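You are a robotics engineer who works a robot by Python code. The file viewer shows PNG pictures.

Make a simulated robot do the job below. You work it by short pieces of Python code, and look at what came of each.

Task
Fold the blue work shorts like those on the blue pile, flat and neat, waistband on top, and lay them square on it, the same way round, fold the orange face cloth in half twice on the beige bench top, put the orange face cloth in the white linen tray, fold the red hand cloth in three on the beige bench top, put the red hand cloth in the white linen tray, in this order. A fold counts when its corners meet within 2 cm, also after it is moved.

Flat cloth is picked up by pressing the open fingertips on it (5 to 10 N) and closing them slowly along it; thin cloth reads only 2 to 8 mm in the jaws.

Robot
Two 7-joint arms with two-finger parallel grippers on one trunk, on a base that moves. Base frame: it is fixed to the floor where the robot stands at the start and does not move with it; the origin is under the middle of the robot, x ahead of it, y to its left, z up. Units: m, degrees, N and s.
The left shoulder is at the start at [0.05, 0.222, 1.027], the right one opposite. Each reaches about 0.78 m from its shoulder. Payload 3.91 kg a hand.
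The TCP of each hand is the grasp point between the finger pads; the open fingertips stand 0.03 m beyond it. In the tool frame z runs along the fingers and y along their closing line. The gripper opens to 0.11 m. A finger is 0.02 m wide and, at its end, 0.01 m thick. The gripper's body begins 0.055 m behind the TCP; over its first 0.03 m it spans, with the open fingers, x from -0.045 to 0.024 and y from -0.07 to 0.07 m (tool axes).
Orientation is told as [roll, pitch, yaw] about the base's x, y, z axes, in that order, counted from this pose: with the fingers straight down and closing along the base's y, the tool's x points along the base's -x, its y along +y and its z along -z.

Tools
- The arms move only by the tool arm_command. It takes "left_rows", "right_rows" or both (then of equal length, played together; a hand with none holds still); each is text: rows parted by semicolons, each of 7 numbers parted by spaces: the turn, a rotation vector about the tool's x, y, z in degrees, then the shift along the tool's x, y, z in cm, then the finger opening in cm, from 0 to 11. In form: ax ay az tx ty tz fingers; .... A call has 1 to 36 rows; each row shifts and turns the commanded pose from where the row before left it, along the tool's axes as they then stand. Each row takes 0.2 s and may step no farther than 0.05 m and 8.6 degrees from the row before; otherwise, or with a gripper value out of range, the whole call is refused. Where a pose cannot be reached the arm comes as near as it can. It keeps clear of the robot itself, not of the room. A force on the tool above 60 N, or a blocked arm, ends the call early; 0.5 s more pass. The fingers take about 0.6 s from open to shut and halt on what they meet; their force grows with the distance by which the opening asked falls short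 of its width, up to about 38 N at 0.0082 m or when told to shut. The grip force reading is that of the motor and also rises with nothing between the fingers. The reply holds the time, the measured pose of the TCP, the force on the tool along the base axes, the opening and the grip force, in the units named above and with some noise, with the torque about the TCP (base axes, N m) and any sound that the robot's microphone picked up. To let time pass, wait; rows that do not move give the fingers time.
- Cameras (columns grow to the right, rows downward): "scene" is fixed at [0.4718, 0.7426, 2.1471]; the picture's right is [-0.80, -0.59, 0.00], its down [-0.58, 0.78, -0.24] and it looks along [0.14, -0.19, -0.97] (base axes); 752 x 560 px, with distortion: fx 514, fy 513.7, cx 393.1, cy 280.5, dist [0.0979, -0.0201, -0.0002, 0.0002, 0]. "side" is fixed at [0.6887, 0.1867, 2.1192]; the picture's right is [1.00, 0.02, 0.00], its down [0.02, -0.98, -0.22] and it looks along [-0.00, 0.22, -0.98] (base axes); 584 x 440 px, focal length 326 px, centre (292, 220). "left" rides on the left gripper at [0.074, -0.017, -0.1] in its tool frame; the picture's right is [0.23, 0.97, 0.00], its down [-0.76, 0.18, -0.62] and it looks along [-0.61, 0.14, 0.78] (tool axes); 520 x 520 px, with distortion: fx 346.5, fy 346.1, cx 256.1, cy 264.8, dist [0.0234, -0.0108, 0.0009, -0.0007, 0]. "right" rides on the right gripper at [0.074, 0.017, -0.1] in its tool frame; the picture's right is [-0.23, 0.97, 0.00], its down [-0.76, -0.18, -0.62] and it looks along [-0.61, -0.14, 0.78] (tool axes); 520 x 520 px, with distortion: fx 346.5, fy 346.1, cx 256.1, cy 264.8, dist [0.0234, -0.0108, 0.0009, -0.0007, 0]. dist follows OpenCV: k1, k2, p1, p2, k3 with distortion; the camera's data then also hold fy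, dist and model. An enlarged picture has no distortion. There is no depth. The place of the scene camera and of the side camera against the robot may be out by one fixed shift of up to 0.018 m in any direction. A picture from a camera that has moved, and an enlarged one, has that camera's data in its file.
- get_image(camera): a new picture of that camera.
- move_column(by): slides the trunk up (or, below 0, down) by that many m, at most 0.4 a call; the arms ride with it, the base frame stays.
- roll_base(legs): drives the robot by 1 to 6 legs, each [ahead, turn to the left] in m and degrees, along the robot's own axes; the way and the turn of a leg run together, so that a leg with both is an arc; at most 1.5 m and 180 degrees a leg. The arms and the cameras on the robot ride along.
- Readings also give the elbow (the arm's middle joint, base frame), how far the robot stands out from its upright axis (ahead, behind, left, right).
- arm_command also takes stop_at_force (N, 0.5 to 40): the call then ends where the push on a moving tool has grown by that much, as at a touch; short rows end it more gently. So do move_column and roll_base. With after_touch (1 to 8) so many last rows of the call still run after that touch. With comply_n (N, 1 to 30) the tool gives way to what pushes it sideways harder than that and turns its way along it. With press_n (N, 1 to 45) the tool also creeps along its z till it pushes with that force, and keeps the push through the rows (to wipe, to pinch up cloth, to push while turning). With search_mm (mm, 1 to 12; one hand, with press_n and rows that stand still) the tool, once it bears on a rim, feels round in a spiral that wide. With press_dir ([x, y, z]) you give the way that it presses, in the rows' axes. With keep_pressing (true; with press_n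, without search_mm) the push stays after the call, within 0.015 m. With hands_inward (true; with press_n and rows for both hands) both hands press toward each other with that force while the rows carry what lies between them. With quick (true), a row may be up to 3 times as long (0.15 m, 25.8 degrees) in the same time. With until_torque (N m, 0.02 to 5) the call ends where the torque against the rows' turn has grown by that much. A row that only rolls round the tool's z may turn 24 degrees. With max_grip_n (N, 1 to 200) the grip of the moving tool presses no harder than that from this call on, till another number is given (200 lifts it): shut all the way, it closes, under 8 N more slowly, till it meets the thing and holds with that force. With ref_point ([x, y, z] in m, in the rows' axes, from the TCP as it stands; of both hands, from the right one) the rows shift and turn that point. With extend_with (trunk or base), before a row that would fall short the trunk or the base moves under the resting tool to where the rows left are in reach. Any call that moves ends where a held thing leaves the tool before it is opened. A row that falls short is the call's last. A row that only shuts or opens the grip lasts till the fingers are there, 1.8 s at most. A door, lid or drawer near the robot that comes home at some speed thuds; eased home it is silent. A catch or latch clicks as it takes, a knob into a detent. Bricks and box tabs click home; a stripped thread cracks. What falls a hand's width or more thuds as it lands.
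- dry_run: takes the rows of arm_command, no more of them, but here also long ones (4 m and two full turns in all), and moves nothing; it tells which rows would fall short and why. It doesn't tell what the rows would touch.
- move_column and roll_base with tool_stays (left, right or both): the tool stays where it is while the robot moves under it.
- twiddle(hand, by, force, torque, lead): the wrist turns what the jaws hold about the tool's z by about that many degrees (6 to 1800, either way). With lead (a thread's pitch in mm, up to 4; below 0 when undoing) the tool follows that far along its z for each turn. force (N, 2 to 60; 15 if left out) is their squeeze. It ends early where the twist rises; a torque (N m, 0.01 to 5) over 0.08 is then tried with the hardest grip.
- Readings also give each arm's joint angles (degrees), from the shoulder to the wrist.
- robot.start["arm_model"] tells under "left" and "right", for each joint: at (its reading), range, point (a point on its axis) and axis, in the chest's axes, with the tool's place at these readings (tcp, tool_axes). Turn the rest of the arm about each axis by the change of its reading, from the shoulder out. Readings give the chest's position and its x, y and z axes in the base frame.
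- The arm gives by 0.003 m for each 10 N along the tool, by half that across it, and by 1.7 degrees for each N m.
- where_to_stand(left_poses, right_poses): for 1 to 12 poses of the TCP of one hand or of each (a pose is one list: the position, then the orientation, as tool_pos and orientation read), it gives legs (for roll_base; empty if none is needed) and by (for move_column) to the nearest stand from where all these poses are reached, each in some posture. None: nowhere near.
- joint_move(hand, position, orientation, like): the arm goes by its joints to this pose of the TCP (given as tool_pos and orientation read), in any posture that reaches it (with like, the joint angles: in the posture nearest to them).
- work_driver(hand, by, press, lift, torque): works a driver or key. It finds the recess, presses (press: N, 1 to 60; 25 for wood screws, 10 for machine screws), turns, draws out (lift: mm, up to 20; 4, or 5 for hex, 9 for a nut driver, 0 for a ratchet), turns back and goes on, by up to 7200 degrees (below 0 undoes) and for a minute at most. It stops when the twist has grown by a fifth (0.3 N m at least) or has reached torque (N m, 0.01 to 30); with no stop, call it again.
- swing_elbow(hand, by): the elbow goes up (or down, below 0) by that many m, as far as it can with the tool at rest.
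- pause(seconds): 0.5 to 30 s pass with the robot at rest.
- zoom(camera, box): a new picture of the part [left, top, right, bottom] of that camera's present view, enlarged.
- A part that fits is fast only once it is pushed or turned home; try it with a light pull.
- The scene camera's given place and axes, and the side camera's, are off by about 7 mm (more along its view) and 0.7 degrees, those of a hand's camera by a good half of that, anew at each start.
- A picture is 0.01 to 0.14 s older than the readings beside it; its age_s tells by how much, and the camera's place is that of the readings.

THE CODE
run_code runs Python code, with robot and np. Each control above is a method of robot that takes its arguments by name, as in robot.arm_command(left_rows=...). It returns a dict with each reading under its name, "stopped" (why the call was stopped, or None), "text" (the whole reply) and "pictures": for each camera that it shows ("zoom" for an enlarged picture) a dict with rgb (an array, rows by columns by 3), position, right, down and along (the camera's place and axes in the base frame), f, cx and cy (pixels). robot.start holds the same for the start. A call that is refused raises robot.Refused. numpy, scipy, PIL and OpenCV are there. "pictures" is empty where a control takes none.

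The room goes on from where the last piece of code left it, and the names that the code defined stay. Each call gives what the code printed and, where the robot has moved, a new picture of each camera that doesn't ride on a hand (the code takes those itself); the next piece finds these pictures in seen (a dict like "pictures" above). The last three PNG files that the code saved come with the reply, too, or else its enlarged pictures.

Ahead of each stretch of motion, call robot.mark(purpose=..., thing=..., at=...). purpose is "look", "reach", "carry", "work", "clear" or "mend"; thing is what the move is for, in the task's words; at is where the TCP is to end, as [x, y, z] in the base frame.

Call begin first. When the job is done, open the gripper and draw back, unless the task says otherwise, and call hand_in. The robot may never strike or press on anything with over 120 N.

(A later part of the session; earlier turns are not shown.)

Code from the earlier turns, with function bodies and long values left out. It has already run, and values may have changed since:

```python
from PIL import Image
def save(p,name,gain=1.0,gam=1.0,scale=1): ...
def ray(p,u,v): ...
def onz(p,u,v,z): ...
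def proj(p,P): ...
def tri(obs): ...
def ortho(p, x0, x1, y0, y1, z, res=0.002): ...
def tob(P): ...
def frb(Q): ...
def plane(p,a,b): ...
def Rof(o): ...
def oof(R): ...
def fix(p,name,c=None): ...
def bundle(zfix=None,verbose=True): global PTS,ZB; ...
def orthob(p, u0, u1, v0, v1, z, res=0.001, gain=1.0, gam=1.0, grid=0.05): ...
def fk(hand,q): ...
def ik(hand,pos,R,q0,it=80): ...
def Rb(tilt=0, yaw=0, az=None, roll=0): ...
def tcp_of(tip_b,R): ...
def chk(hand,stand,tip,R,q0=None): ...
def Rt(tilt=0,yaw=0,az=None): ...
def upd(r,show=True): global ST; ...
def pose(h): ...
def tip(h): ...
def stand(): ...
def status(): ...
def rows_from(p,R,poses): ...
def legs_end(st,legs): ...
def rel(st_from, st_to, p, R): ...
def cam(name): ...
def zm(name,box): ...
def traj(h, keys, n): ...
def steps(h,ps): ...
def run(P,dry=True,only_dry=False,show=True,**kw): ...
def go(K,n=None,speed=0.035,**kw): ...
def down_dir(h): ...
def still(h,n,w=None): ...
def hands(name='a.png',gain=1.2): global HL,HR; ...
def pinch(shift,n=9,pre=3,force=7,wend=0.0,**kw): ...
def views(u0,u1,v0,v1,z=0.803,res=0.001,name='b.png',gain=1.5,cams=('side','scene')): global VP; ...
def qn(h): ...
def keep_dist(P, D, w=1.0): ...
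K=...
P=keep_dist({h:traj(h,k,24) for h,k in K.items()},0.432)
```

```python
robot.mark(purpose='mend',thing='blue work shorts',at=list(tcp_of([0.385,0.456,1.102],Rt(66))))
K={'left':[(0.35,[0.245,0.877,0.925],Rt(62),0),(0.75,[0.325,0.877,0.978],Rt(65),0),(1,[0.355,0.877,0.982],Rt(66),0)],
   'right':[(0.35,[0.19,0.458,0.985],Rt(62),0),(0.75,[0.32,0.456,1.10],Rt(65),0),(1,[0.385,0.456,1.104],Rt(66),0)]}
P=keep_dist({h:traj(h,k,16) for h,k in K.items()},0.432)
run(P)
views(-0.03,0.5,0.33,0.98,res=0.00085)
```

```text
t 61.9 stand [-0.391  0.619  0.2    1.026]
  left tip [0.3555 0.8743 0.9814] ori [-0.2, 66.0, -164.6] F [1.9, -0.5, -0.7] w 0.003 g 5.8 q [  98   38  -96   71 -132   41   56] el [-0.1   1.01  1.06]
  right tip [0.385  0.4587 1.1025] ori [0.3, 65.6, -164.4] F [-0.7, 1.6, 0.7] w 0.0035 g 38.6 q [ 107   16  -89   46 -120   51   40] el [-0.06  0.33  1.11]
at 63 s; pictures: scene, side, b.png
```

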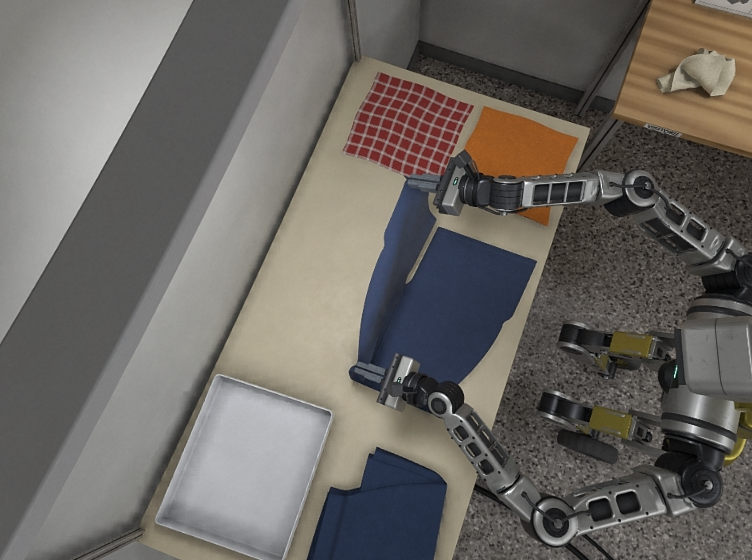

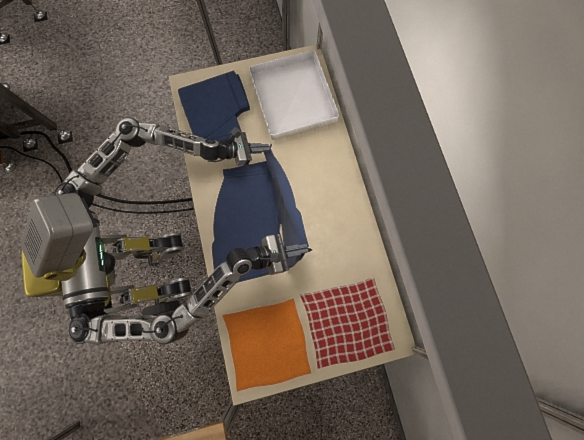

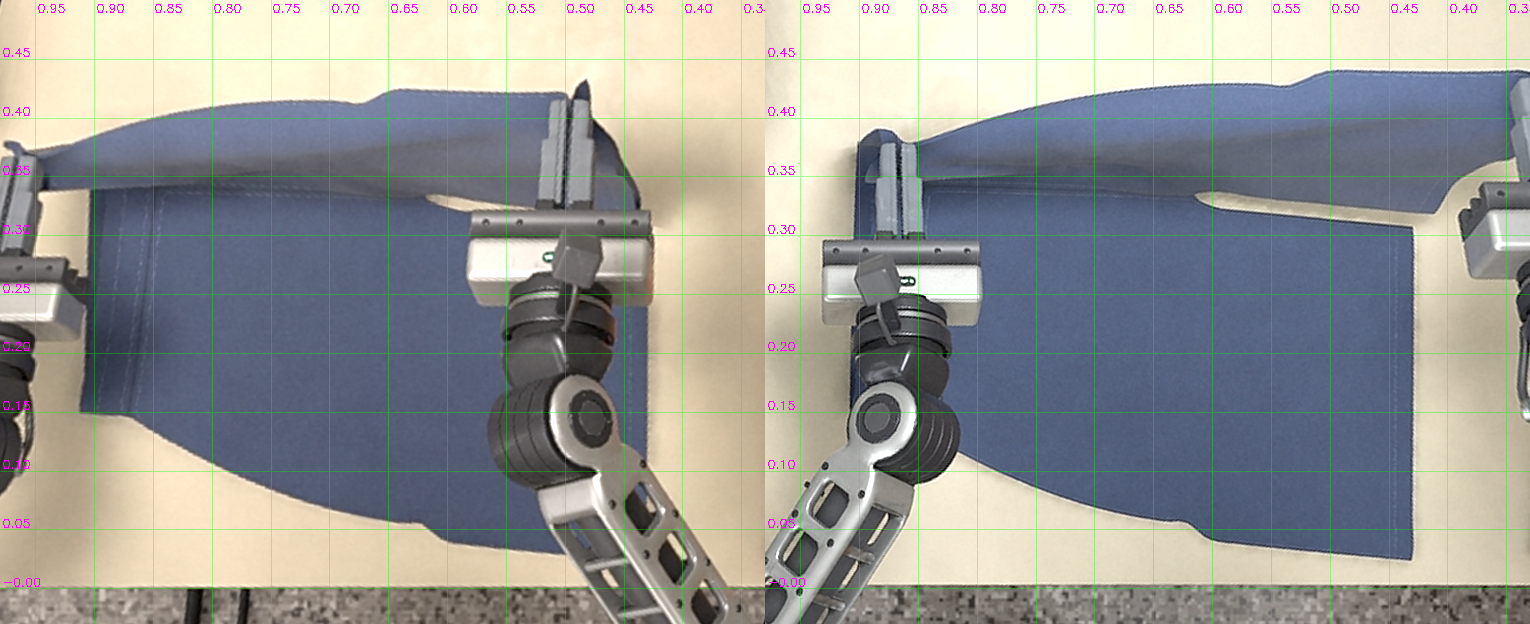

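```python
robot.mark(purpose='work',thing='blue work shorts',at=list(tcp_of([0.08,0.457,0.85],Rt(60))))
K={'left':[(0.15,[0.365,0.877,0.965],Rt(66),0),(0.36,[0.315,0.877,0.96],Rt(66),0),(0.55,[0.27,0.877,0.935],Rt(65),0),(0.75,[0.225,0.877,0.895],Rt(63),0),(1,[0.18,0.877,0.848],Rt(60),0)],
   'right':[(0.15,[0.415,0.456,1.055],Rt(66),0),(0.36,[0.325,0.456,1.045],Rt(66),0),(0.55,[0.24,0.457,0.995],Rt(65),0),(0.75,[0.16,0.457,0.925],Rt(63),0),(1,[0.08,0.457,0.85],Rt(60),0)]}
P=keep_dist({h:traj(h,k,24) for h,k in K.items()},0.432)
run(P)
hands();views(-0.03,0.45,0.36,0.98,res=0.0008)
```

```text
t 68.1 stand [-0.391  0.619  0.2    1.026]
  left tip [0.1798 0.8767 0.8484] ori [0.6, 59.9, -163.8] F [2.9, -2.3, 0.1] w 0.0032 g 6.7 q [  86   63  -99  117 -158   55   81] el [-0.19  1.1   1.01]
  right tip [0.0813 0.4572 0.849 ] ori [-0.5, 60.4, -165.1] F [0.6, 4.0, 1.7] w 0.0035 g 37.8 q [  91   51 -109  138 -164   82  100] el [-0.14  0.18  1.02]
at 68 s; pictures: scene, side, a.png, b.png
```

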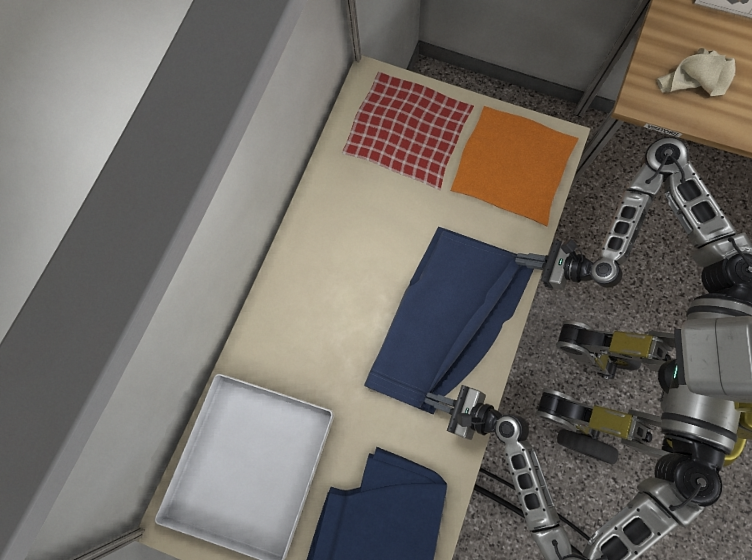

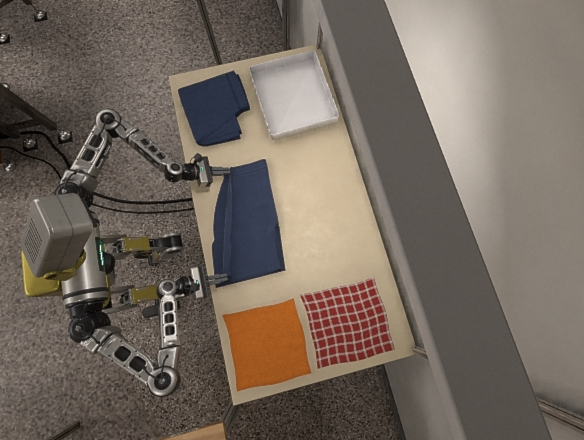

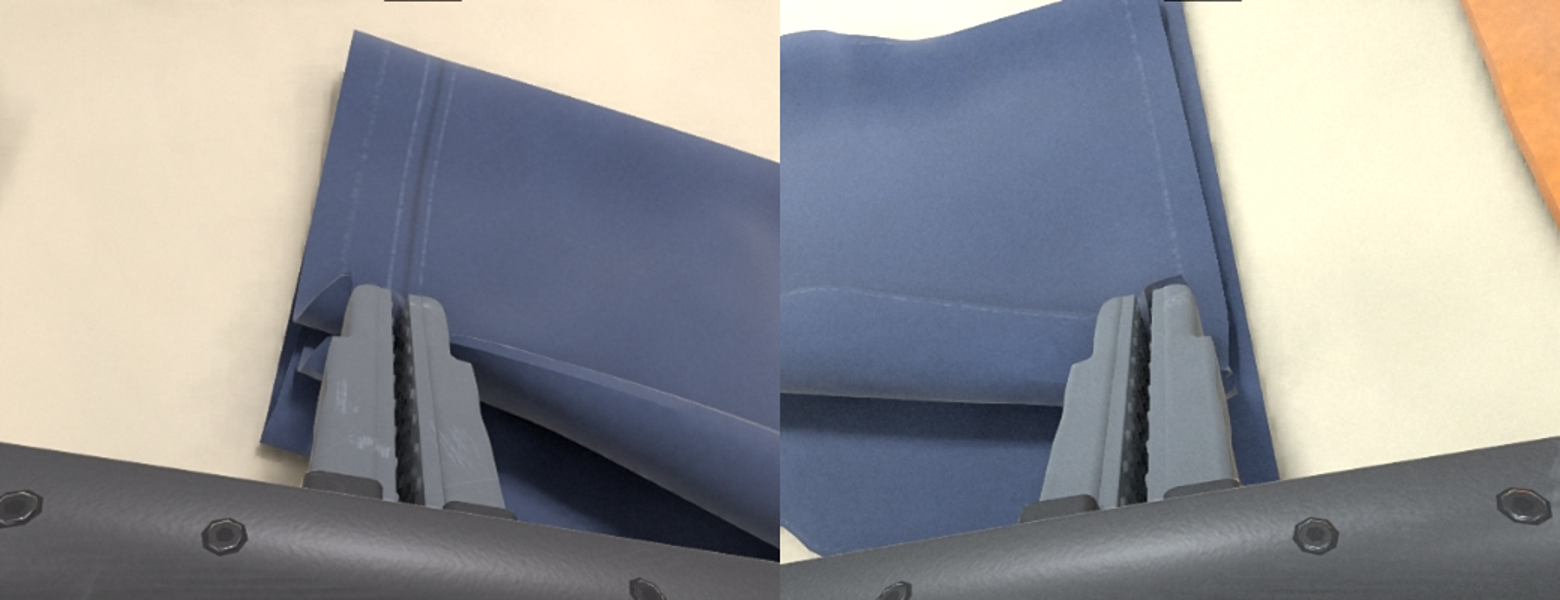

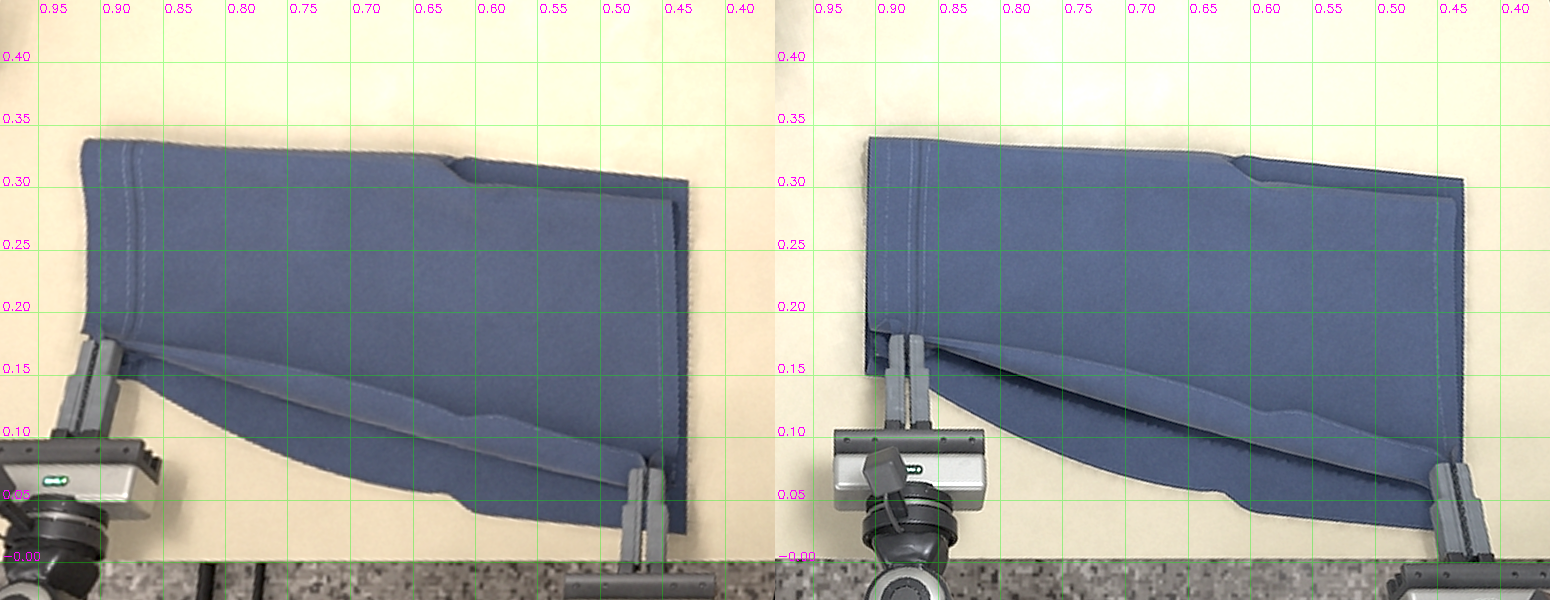

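```python
K={'left':[(1,[0.184,0.874,0.84],Rt(60),0)],'right':[(1,[0.098,0.454,0.84],Rt(60),0)]}
go(K,n=4)
views(-0.03,0.45,0.36,0.98,res=0.0008)
```

```text
t 69.4 stand [-0.391  0.619  0.2    1.027]
  left tip [0.1839 0.8743 0.8403] ori [-0.2, 59.8, -165.1] F [0.7, -1.4, 0.6] w 0.0032 g 6.0 q [  85   62  -99  116 -159   54   81] el [-0.19  1.09  1.01]
  right tip [0.0982 0.4544 0.8401] ori [-0.4, 60.0, -165.0] F [1.1, 0.4, 2.7] w 0.0035 g 38.7 q [  93   50 -112  134 -164   78  101] el [-0.13  0.18  1.03]
at 69 s; pictures: scene, side, b.png
```

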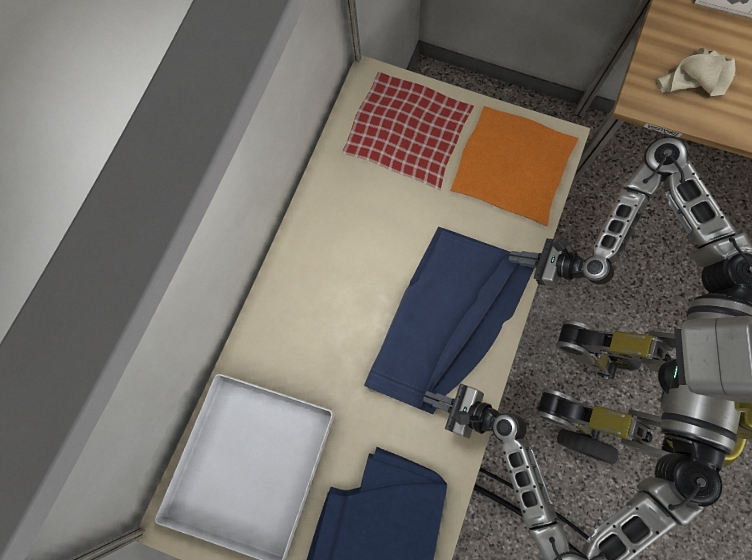

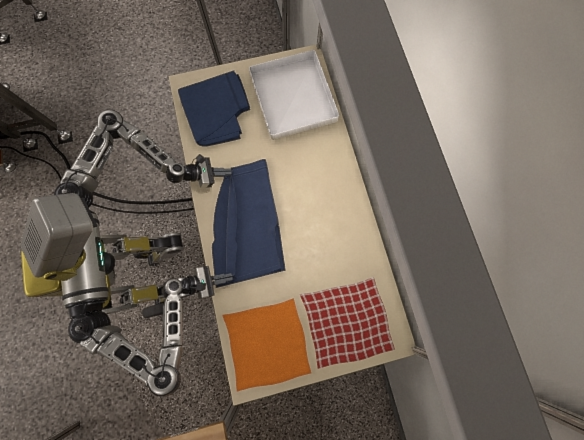

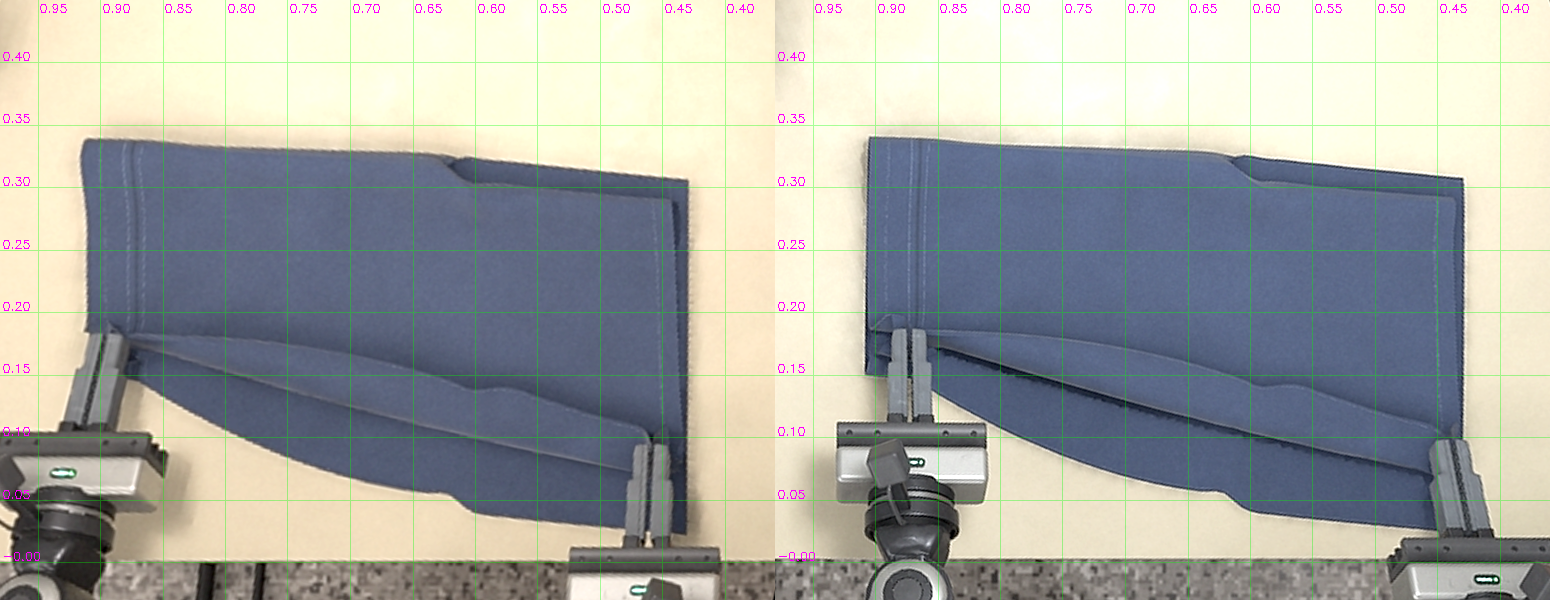

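```python
robot.mark(purpose='clear',thing='blue work shorts',at=list(tcp_of([0.04,0.42,0.92],Rt(40))))
K={'left':[(0.2,[0.18,0.877,0.849],Rt(60),0),(0.3,[0.179,0.878,0.85],Rt(60),0.0),(0.5,[0.174,0.88,0.853],Rt(59),0.035),(0.75,[0.135,0.89,0.875],Rt(52),0.04),(1,[0.12,0.93,0.92],Rt(42),0.04)],
   'right':[(0.2,[0.083,0.456,0.85],Rt(60),0),(0.3,[0.082,0.455,0.851],Rt(60),0.0),(0.5,[0.077,0.453,0.854],Rt(59),0.035),(0.75,[0.042,0.442,0.878],Rt(50),0.04),(1,[0.03,0.41,0.92],Rt(40),0.04)]}
go(K,n=14)
hands();views(-0.03,0.45,0.36,0.98,res=0.0008)
```

```text
t 72.7 stand [-0.391  0.619  0.2    1.026]
  left tip [0.1191 0.9298 0.9195] ori [-0.1, 42.2, -164.9] F [2.3, -0.2, -1.4] w 0.0384 g 0.2 q [ 104   74  -94  119 -114   67   50] el [-0.24  1.12  1.05]
  right tip [0.0305 0.4102 0.9203] ori [0.4, 39.8, -164.6] F [2.7, 0.7, 1.1] w 0.0386 g 0.1 q [ 113   64  -98  140 -113   82   78] el [-0.2   0.14  1.08]
at 73 s; pictures: scene, side, a.png, b.png
```

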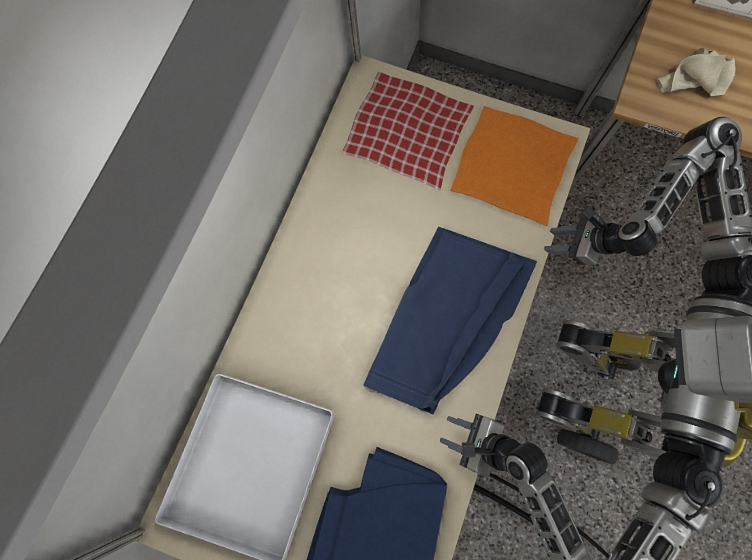

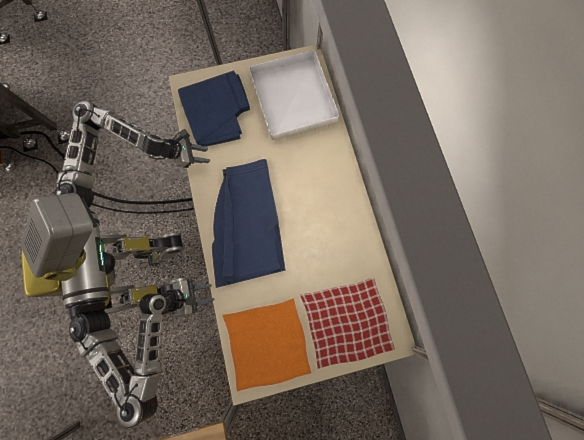

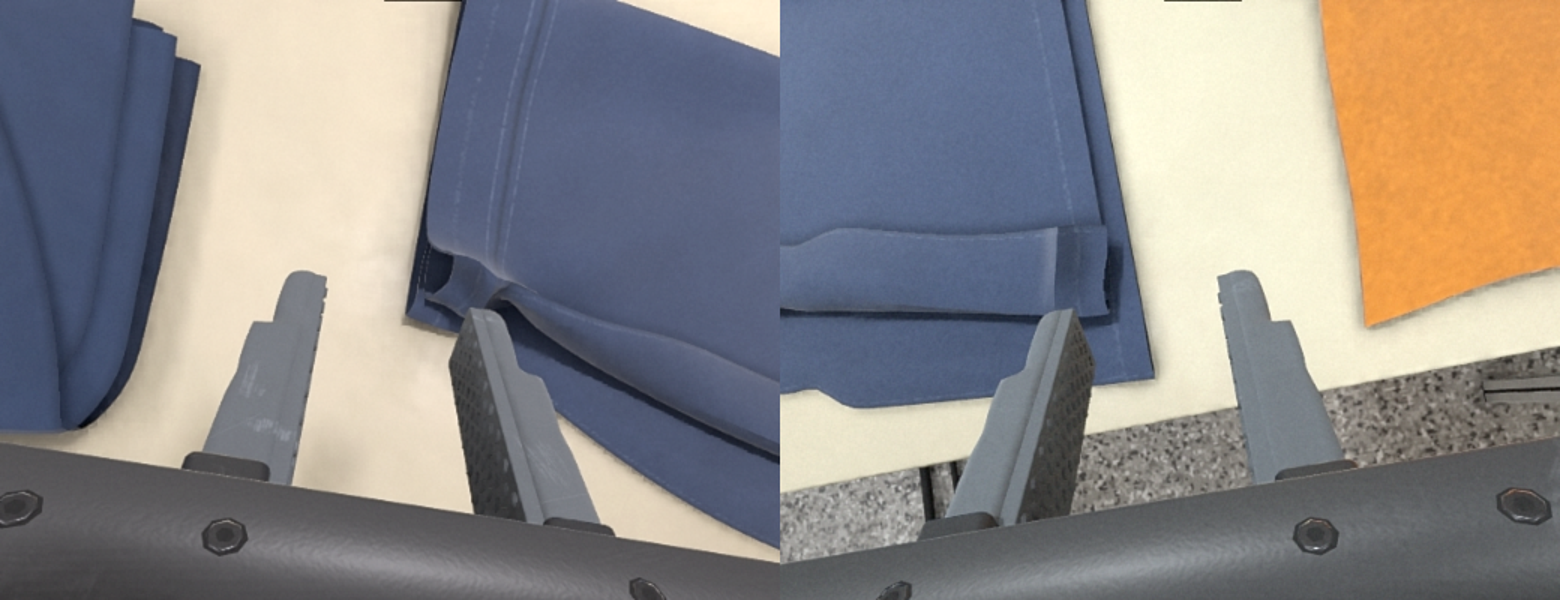

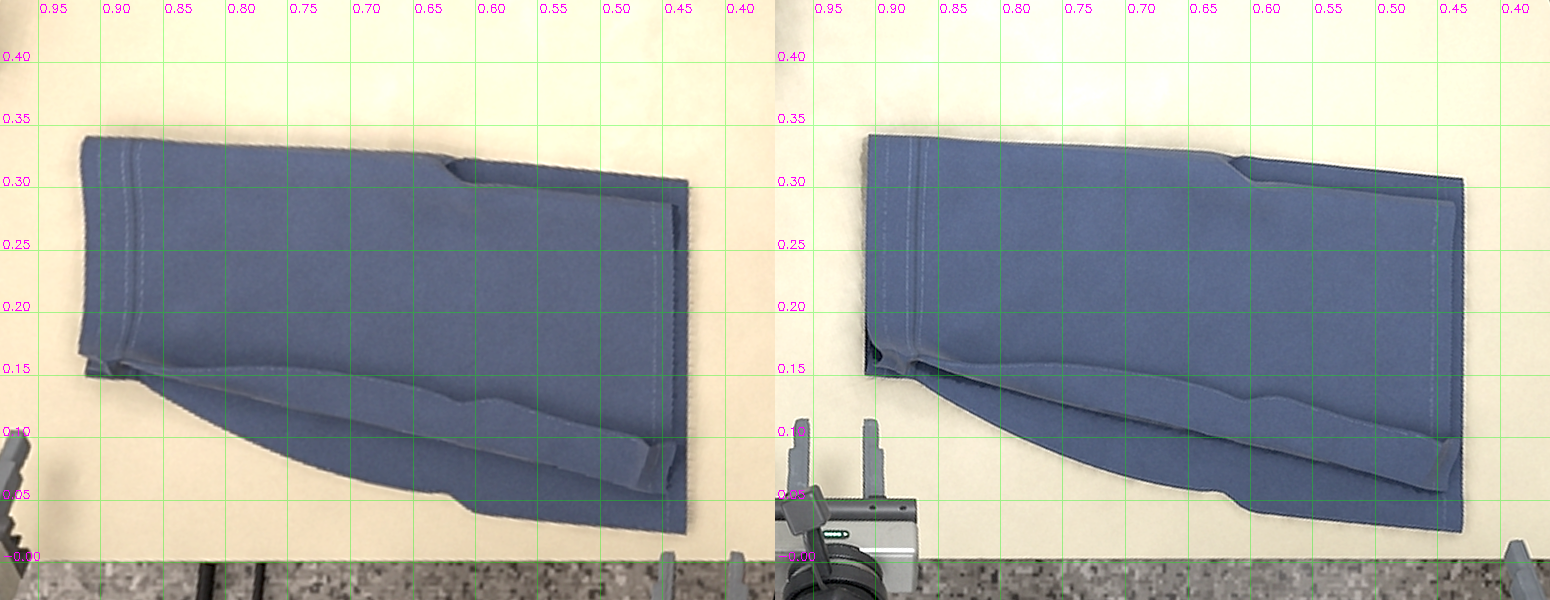

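```python
a=zm('right',[100,90,280,270]);b=zm('left',[250,110,430,290])
Image.fromarray(np.hstack([(np.clip(x['rgb']/255*1.5,0,1)**0.8*255).astype(np.uint8) for x in (a,b)])).resize((1560,780),Image.BICUBIC).save('a.png')
def oray(nm,u,v,z=0.803):
    p=VP[nm];uv=proj(p,frb([u,v,z]))[0];return (p,uv[0],uv[1])
hr=fix(HR,'right');hl=fix(HL,'left')
def tb(o):
    X,e=tri(o);return tob(X),e
print('flap corner',tb([(hr,(1107-780)/1.5,226/1.5),oray('side',0.097,0.439),oray('scene',0.099,0.434)]))
print('flap notch',tb([(hr,(845-780)/1.5,228/1.5),oray('side',0.132,0.585),oray('scene',0.133,0.578)]))
print('low hem corner',tb([(hr,(1155-780)/1.5,379/1.5),oray('side',0.023,0.432),oray('scene',0.024,0.431)]))
Image.fromarray(np.hstack([orthob(hr,0.0,0.22,0.40,0.64,z,0.0005,1.4,0.8,0.02) for z in (0.806,0.816)]+[orthob(VP['scene'],0.0,0.22,0.40,0.64,0.81,0.0005,1.8,0.8,0.02)])).save('b.png')
```

```text
flap corner (array([0.0998, 0.4382, 0.8156]), [0.0004, 0.0008, 0.0006])
flap notch (array([0.1336, 0.5811, 0.8109]), [0.0016, 0.0024, 0.001])
low hem corner (array([0.023, 0.431, 0.802]), [0.0009, 0.0011, 0.0009])
at 73 s; pictures: a.png, b.png
```

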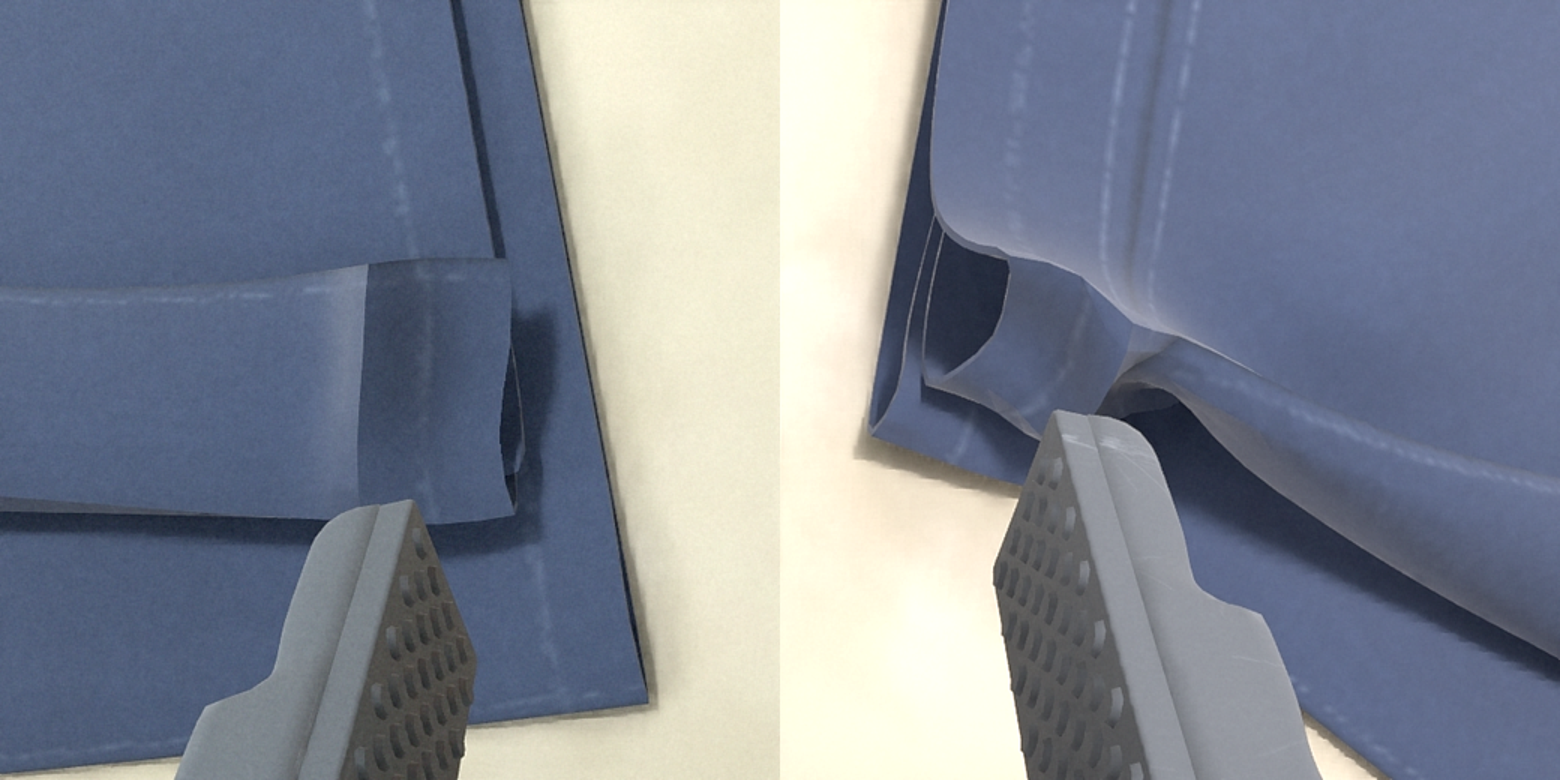

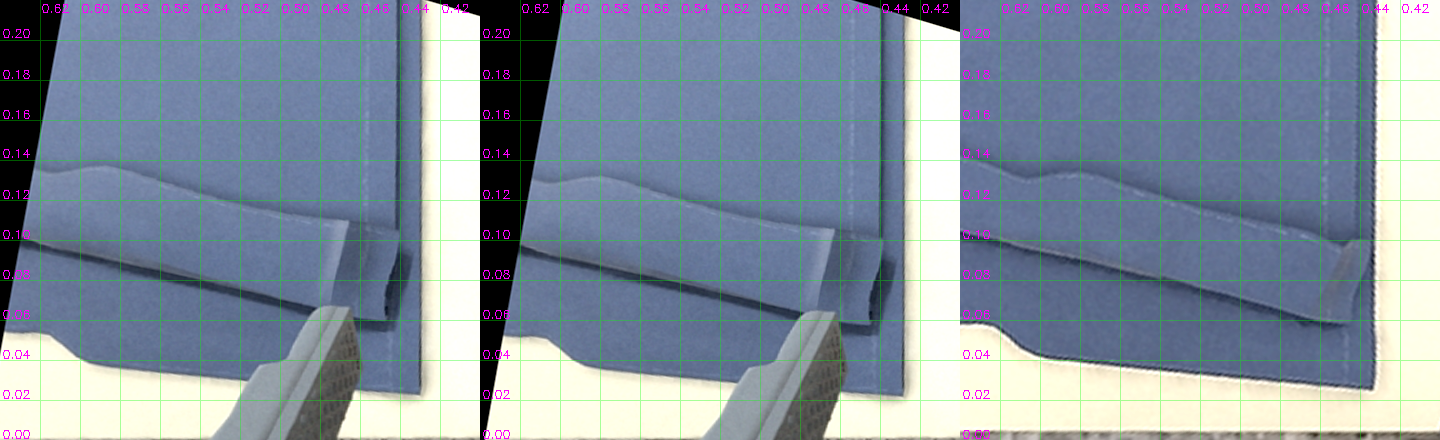

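```python
R=Rt(5,-13);zs=0.8085
robot.mark(purpose='mend',thing='blue work shorts',at=list(tcp_of([0.012,0.54,zs],R)))
K={'left':[(0.7,[0.183,0.73,0.86],R,0.11),(1,[0.178,0.725,zs+0.001],R,0.11)],
   'right':[(0.7,[0.147,0.505,0.86],R,0.11),(1,[0.143,0.508,zs],R,0.11)]}
go(K,speed=0.04)
hands()
K={'left':[(1,[0.115,0.74,zs+0.001],R,0.11)],'right':[(1,[0.07,0.525,zs],R,0.11)]}
go(K,n=6)
hands('c.png')
```

```text
t 75.4 stand [-0.391  0.619  0.2    1.028]
  left tip [0.18   0.7258 0.8095] ori [0.1, 5.1, -177.2] F [1.4, 0.2, 0.9] w 0.1099 g 0.1 q [ 93  19 -95  65 -88  83  33] el [-0.06  0.92  1.04]
  right tip [0.1421 0.5082 0.8087] ori [0.2, 5.2, -177.3] F [1.4, 0.7, 0.7] w 0.1074 g 0.0 q [ 96  24 -99  79 -88  82  67] el [-0.06  0.29  1.05]
t 77.1 stand [-0.391  0.619  0.2    1.028]
  left tip [0.1152 0.7401 0.8094] ori [-0.4, 5.1, -177.8] F [2.3, 0.1, 0.1] w 0.1099 g 0.1 q [ 95  30 -97  88 -89  82  45] el [-0.08  0.97  1.05]
  right tip [0.0698 0.5249 0.809 ] ori [-0.2, 5.0, -177.4] F [1.0, 0.1, 0.8] w 0.1074 g 0.0 q [ 97  29 -99  99 -90  83  82] el [-0.07  0.27  1.06]
at 77 s; pictures: scene, side, a.png, c.png
```

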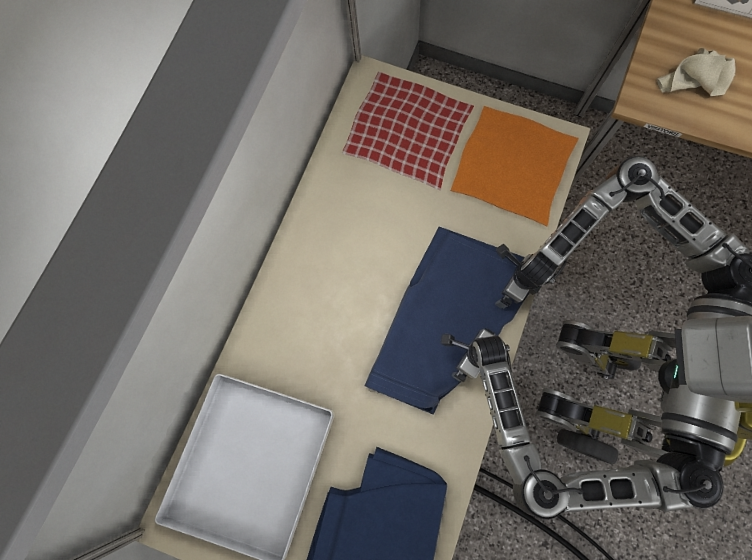

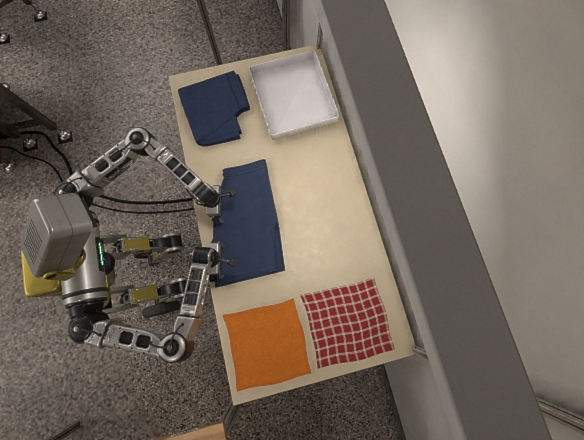

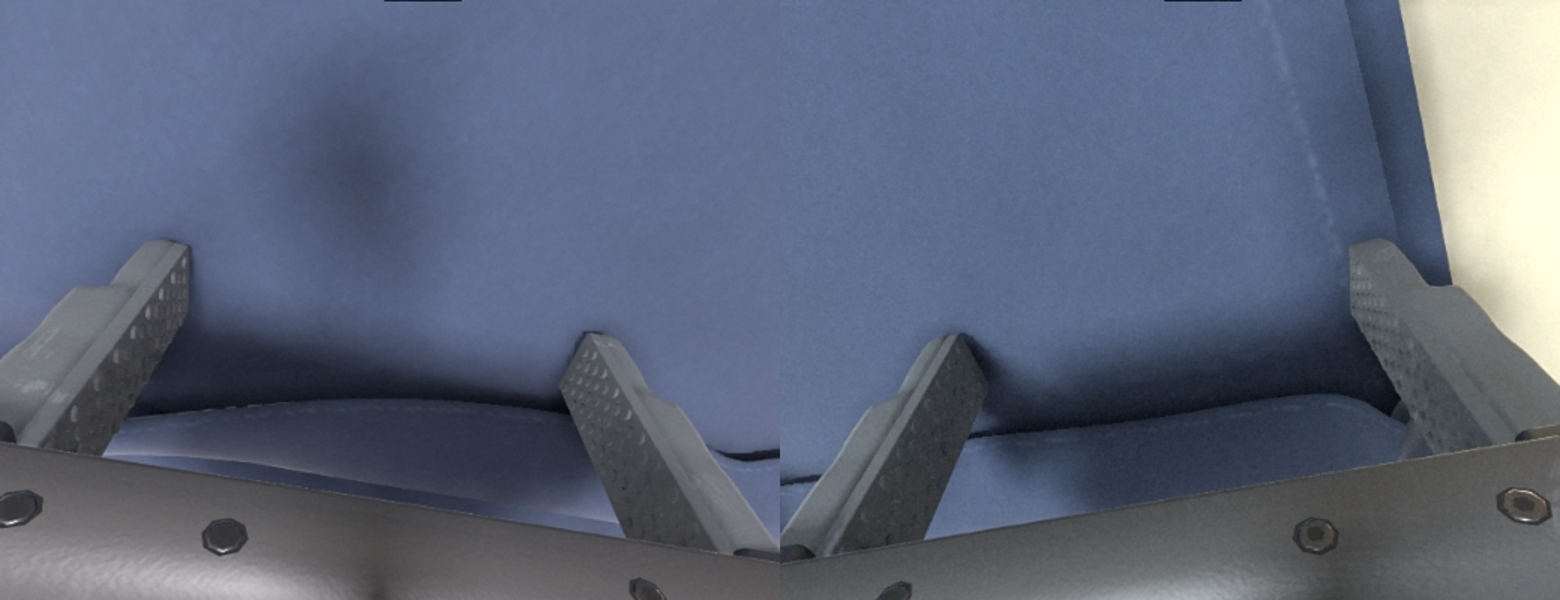

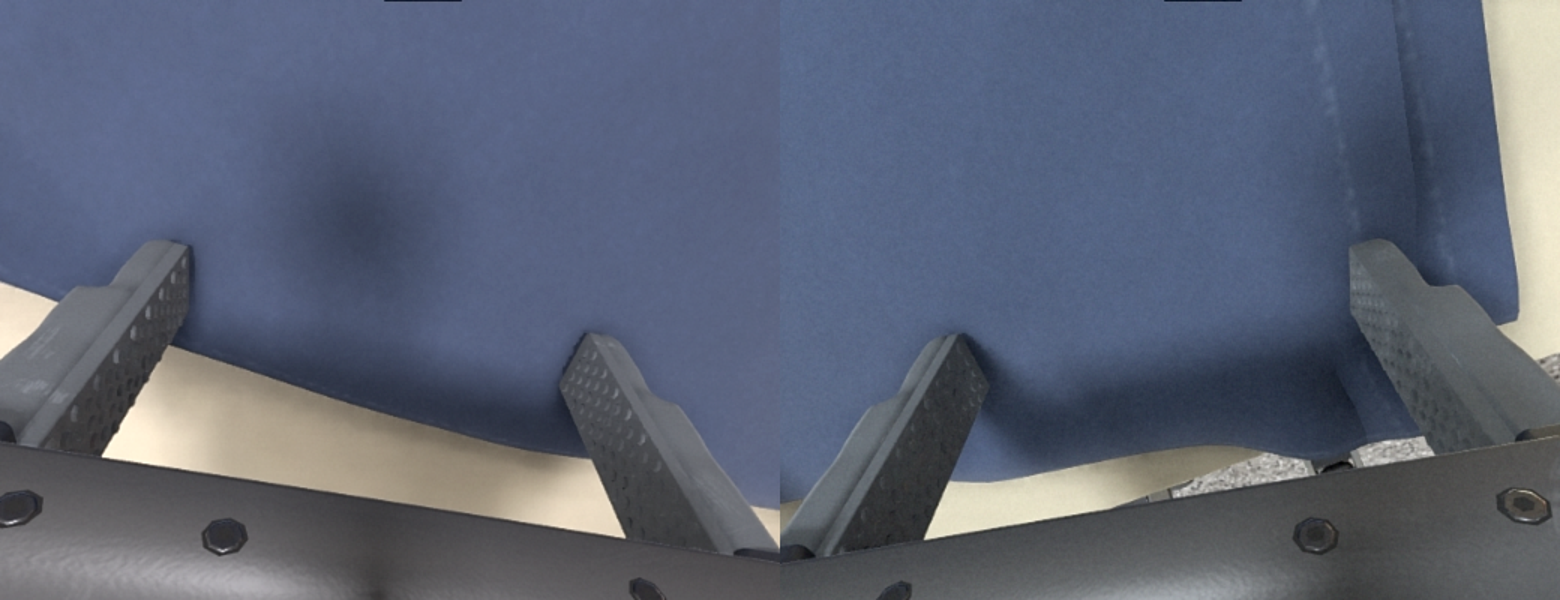

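```python
robot.mark(purpose='clear',thing='blue work shorts',at=list(tcp_of([0.03,0.58,0.92],Rt(15))))
K={'left':[(0.35,[0.10,0.745,0.835],R,0.11),(1,[0.07,0.85,0.93],Rt(15,-13),0.08)],'right':[(0.35,[0.052,0.53,0.835],R,0.11),(1,[0.02,0.57,0.93],Rt(20,-5),0.08)]}
go(K,n=7)
hands();views(-0.03,0.45,0.36,0.98,res=0.0008)
```

```text
t 79.4 stand [-0.391  0.619  0.2    1.026]
  left tip [0.0696 0.8497 0.9298] ori [0.3, 15.0, -177.5] F [1.8, -0.1, -1.8] w 0.08 g 0.1 q [107  56 -89 108 -85  90  40] el [-0.17  1.08  1.08]
  right tip [0.0209 0.5705 0.9299] ori [0.3, 19.9, -169.8] F [-0.6, 0.1, 0.4] w 0.0798 g 0.1 q [113  25 -92 113 -88  90  93] el [-0.08  0.29  1.13]
at 79 s; pictures: scene, side, a.png, b.png
```

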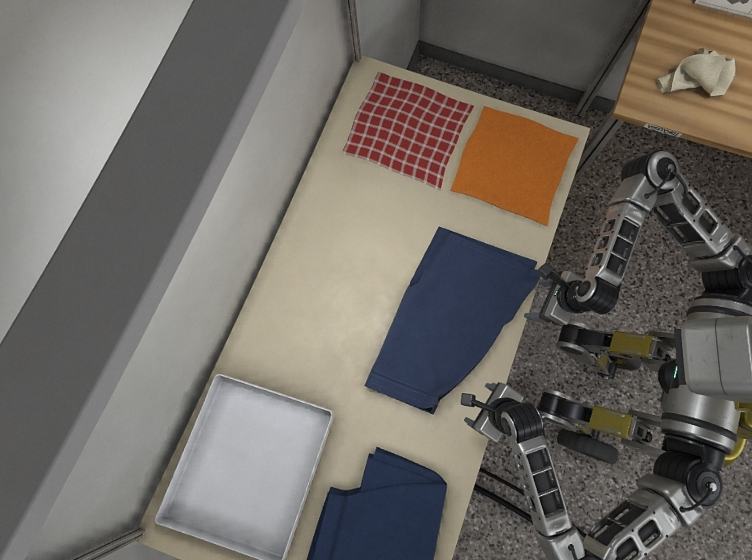

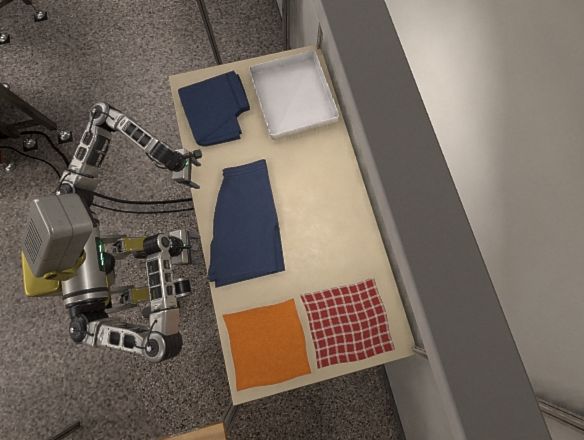

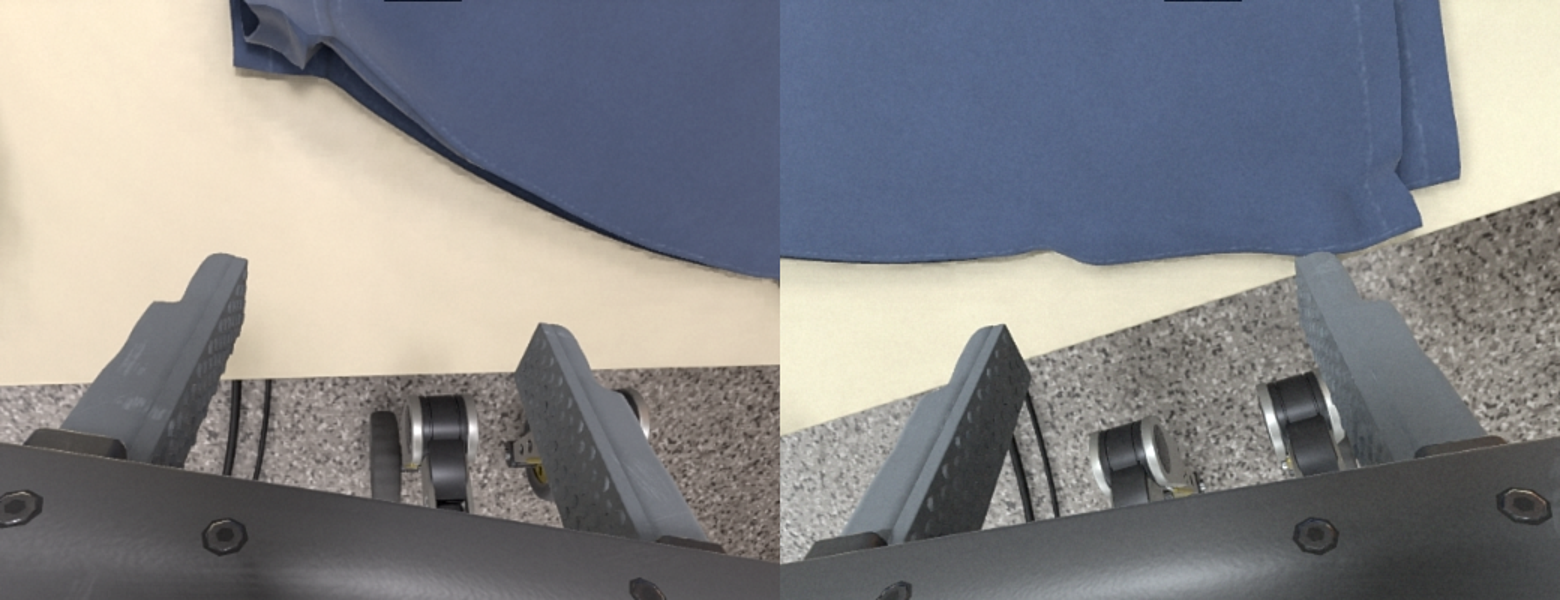

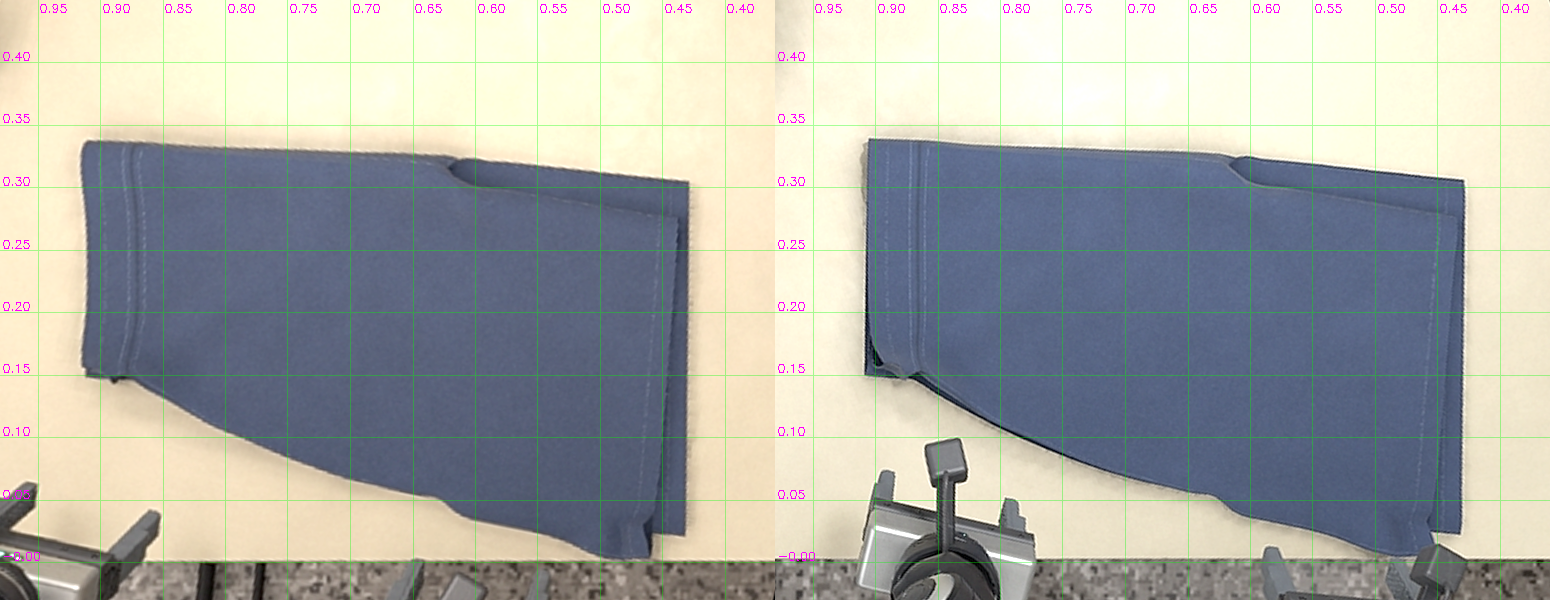

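```python
for y in (90,-90,60,-60): print(y,chk('right',stand(),[0.145,0.478,0.807],Rt(0,y),qn('right')))
R=Rt(0,85)
print(chk('right',stand(),[0.17,0.46,0.807],Rt(0,89),qn('right')))
```

```text
90 (array([ 94.,  27., -97.,  74., -85.,  86., -43.]), np.float64(0.0002), array([-0.0658,  0.2814,  1.0451]))
-90 (array([  96.,   27., -100.,   74.,  -83.,   85.,  137.]), np.float64(0.0001), array([-0.066 ,  0.2822,  1.0511]))
60 (array([ 95.,  27., -98.,  74., -84.,  86., -13.]), np.float64(0.0), array([-0.0658,  0.2816,  1.0461]))
-60 (array([ 96.,  27., -99.,  74., -83.,  85., 107.]), np.float64(0.0002), array([-0.066 ,  0.2819,  1.0504]))
(array([ 94.,  25., -97.,  65., -84.,  86., -49.]), np.float64(0.0), array([-0.0624,  0.2895,  1.0429]))
at 79 s; pictures: none, as the robot has not moved
```

```python
R=Rt(0,-94)
robot.mark(purpose='mend',thing='blue work shorts',at=list(tcp_of([0.145,0.478,0.807],R)))
go({'right':[(0.8,[0.143,0.48,0.84],R,0.11),(1,[0.145,0.478,0.812],R,0.11)]},speed=0.04)
for z in (0.808,0.8055):
    p=tcp_of([0.145,0.478,z],R)
    r=run({'right':[(p,R,0.11)]*3},dry=False)
hands()
```

```text
t 83.6 stand [-0.391  0.619  0.2    1.027]
  left tip [0.0696 0.8496 0.9295] ori [0.3, 14.9, -177.4] F [1.9, 0.1, -1.6] w 0.08 g 0.1 q [107  56 -89 108 -85  90  40] el [-0.17  1.08  1.08]
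  right tip [0.145  0.4788 0.8113] ori [0.1, -0.3, 101.5] F [1.6, 0.6, -1.0] w 0.1076 g 0.2 q [  96   27 -100   74  -82   85  141] el [-0.07  0.28  1.05]
t 84.3 stand [-0.391  0.619  0.2    1.027]
  left tip [0.0697 0.8496 0.9295] ori [0.3, 14.9, -177.4] F [1.9, 0.1, -1.6] w 0.08 g 0.0 q [107  56 -89 108 -85  90  40] el [-0.17  1.08  1.08]
  right tip [0.1453 0.4777 0.808 ] ori [-0.1, 0.2, 101.4] F [-0.3, 0.1, 0.8] w 0.1076 g 0.1 q [  96   26 -100   74  -83   85  141] el [-0.07  0.28  1.05]
t 85.0 stand [-0.391  0.619  0.2    1.027]
  left tip [0.0696 0.8496 0.9296] ori [0.3, 14.9, -177.4] F [1.9, 0.1, -1.6] w 0.08 g 0.1 q [107  56 -89 108 -85  90  40] el [-0.17  1.08  1.08]
  right tip [0.1454 0.4778 0.8062] ori [0.1, -0.3, 101.4] F [-1.3, -0.1, 2.4] w 0.1076 g 0.1 q [  96   27 -100   74  -83   84  140] el [-0.07  0.28  1.05]
at 85 s; pictures: scene, side, a.png
```

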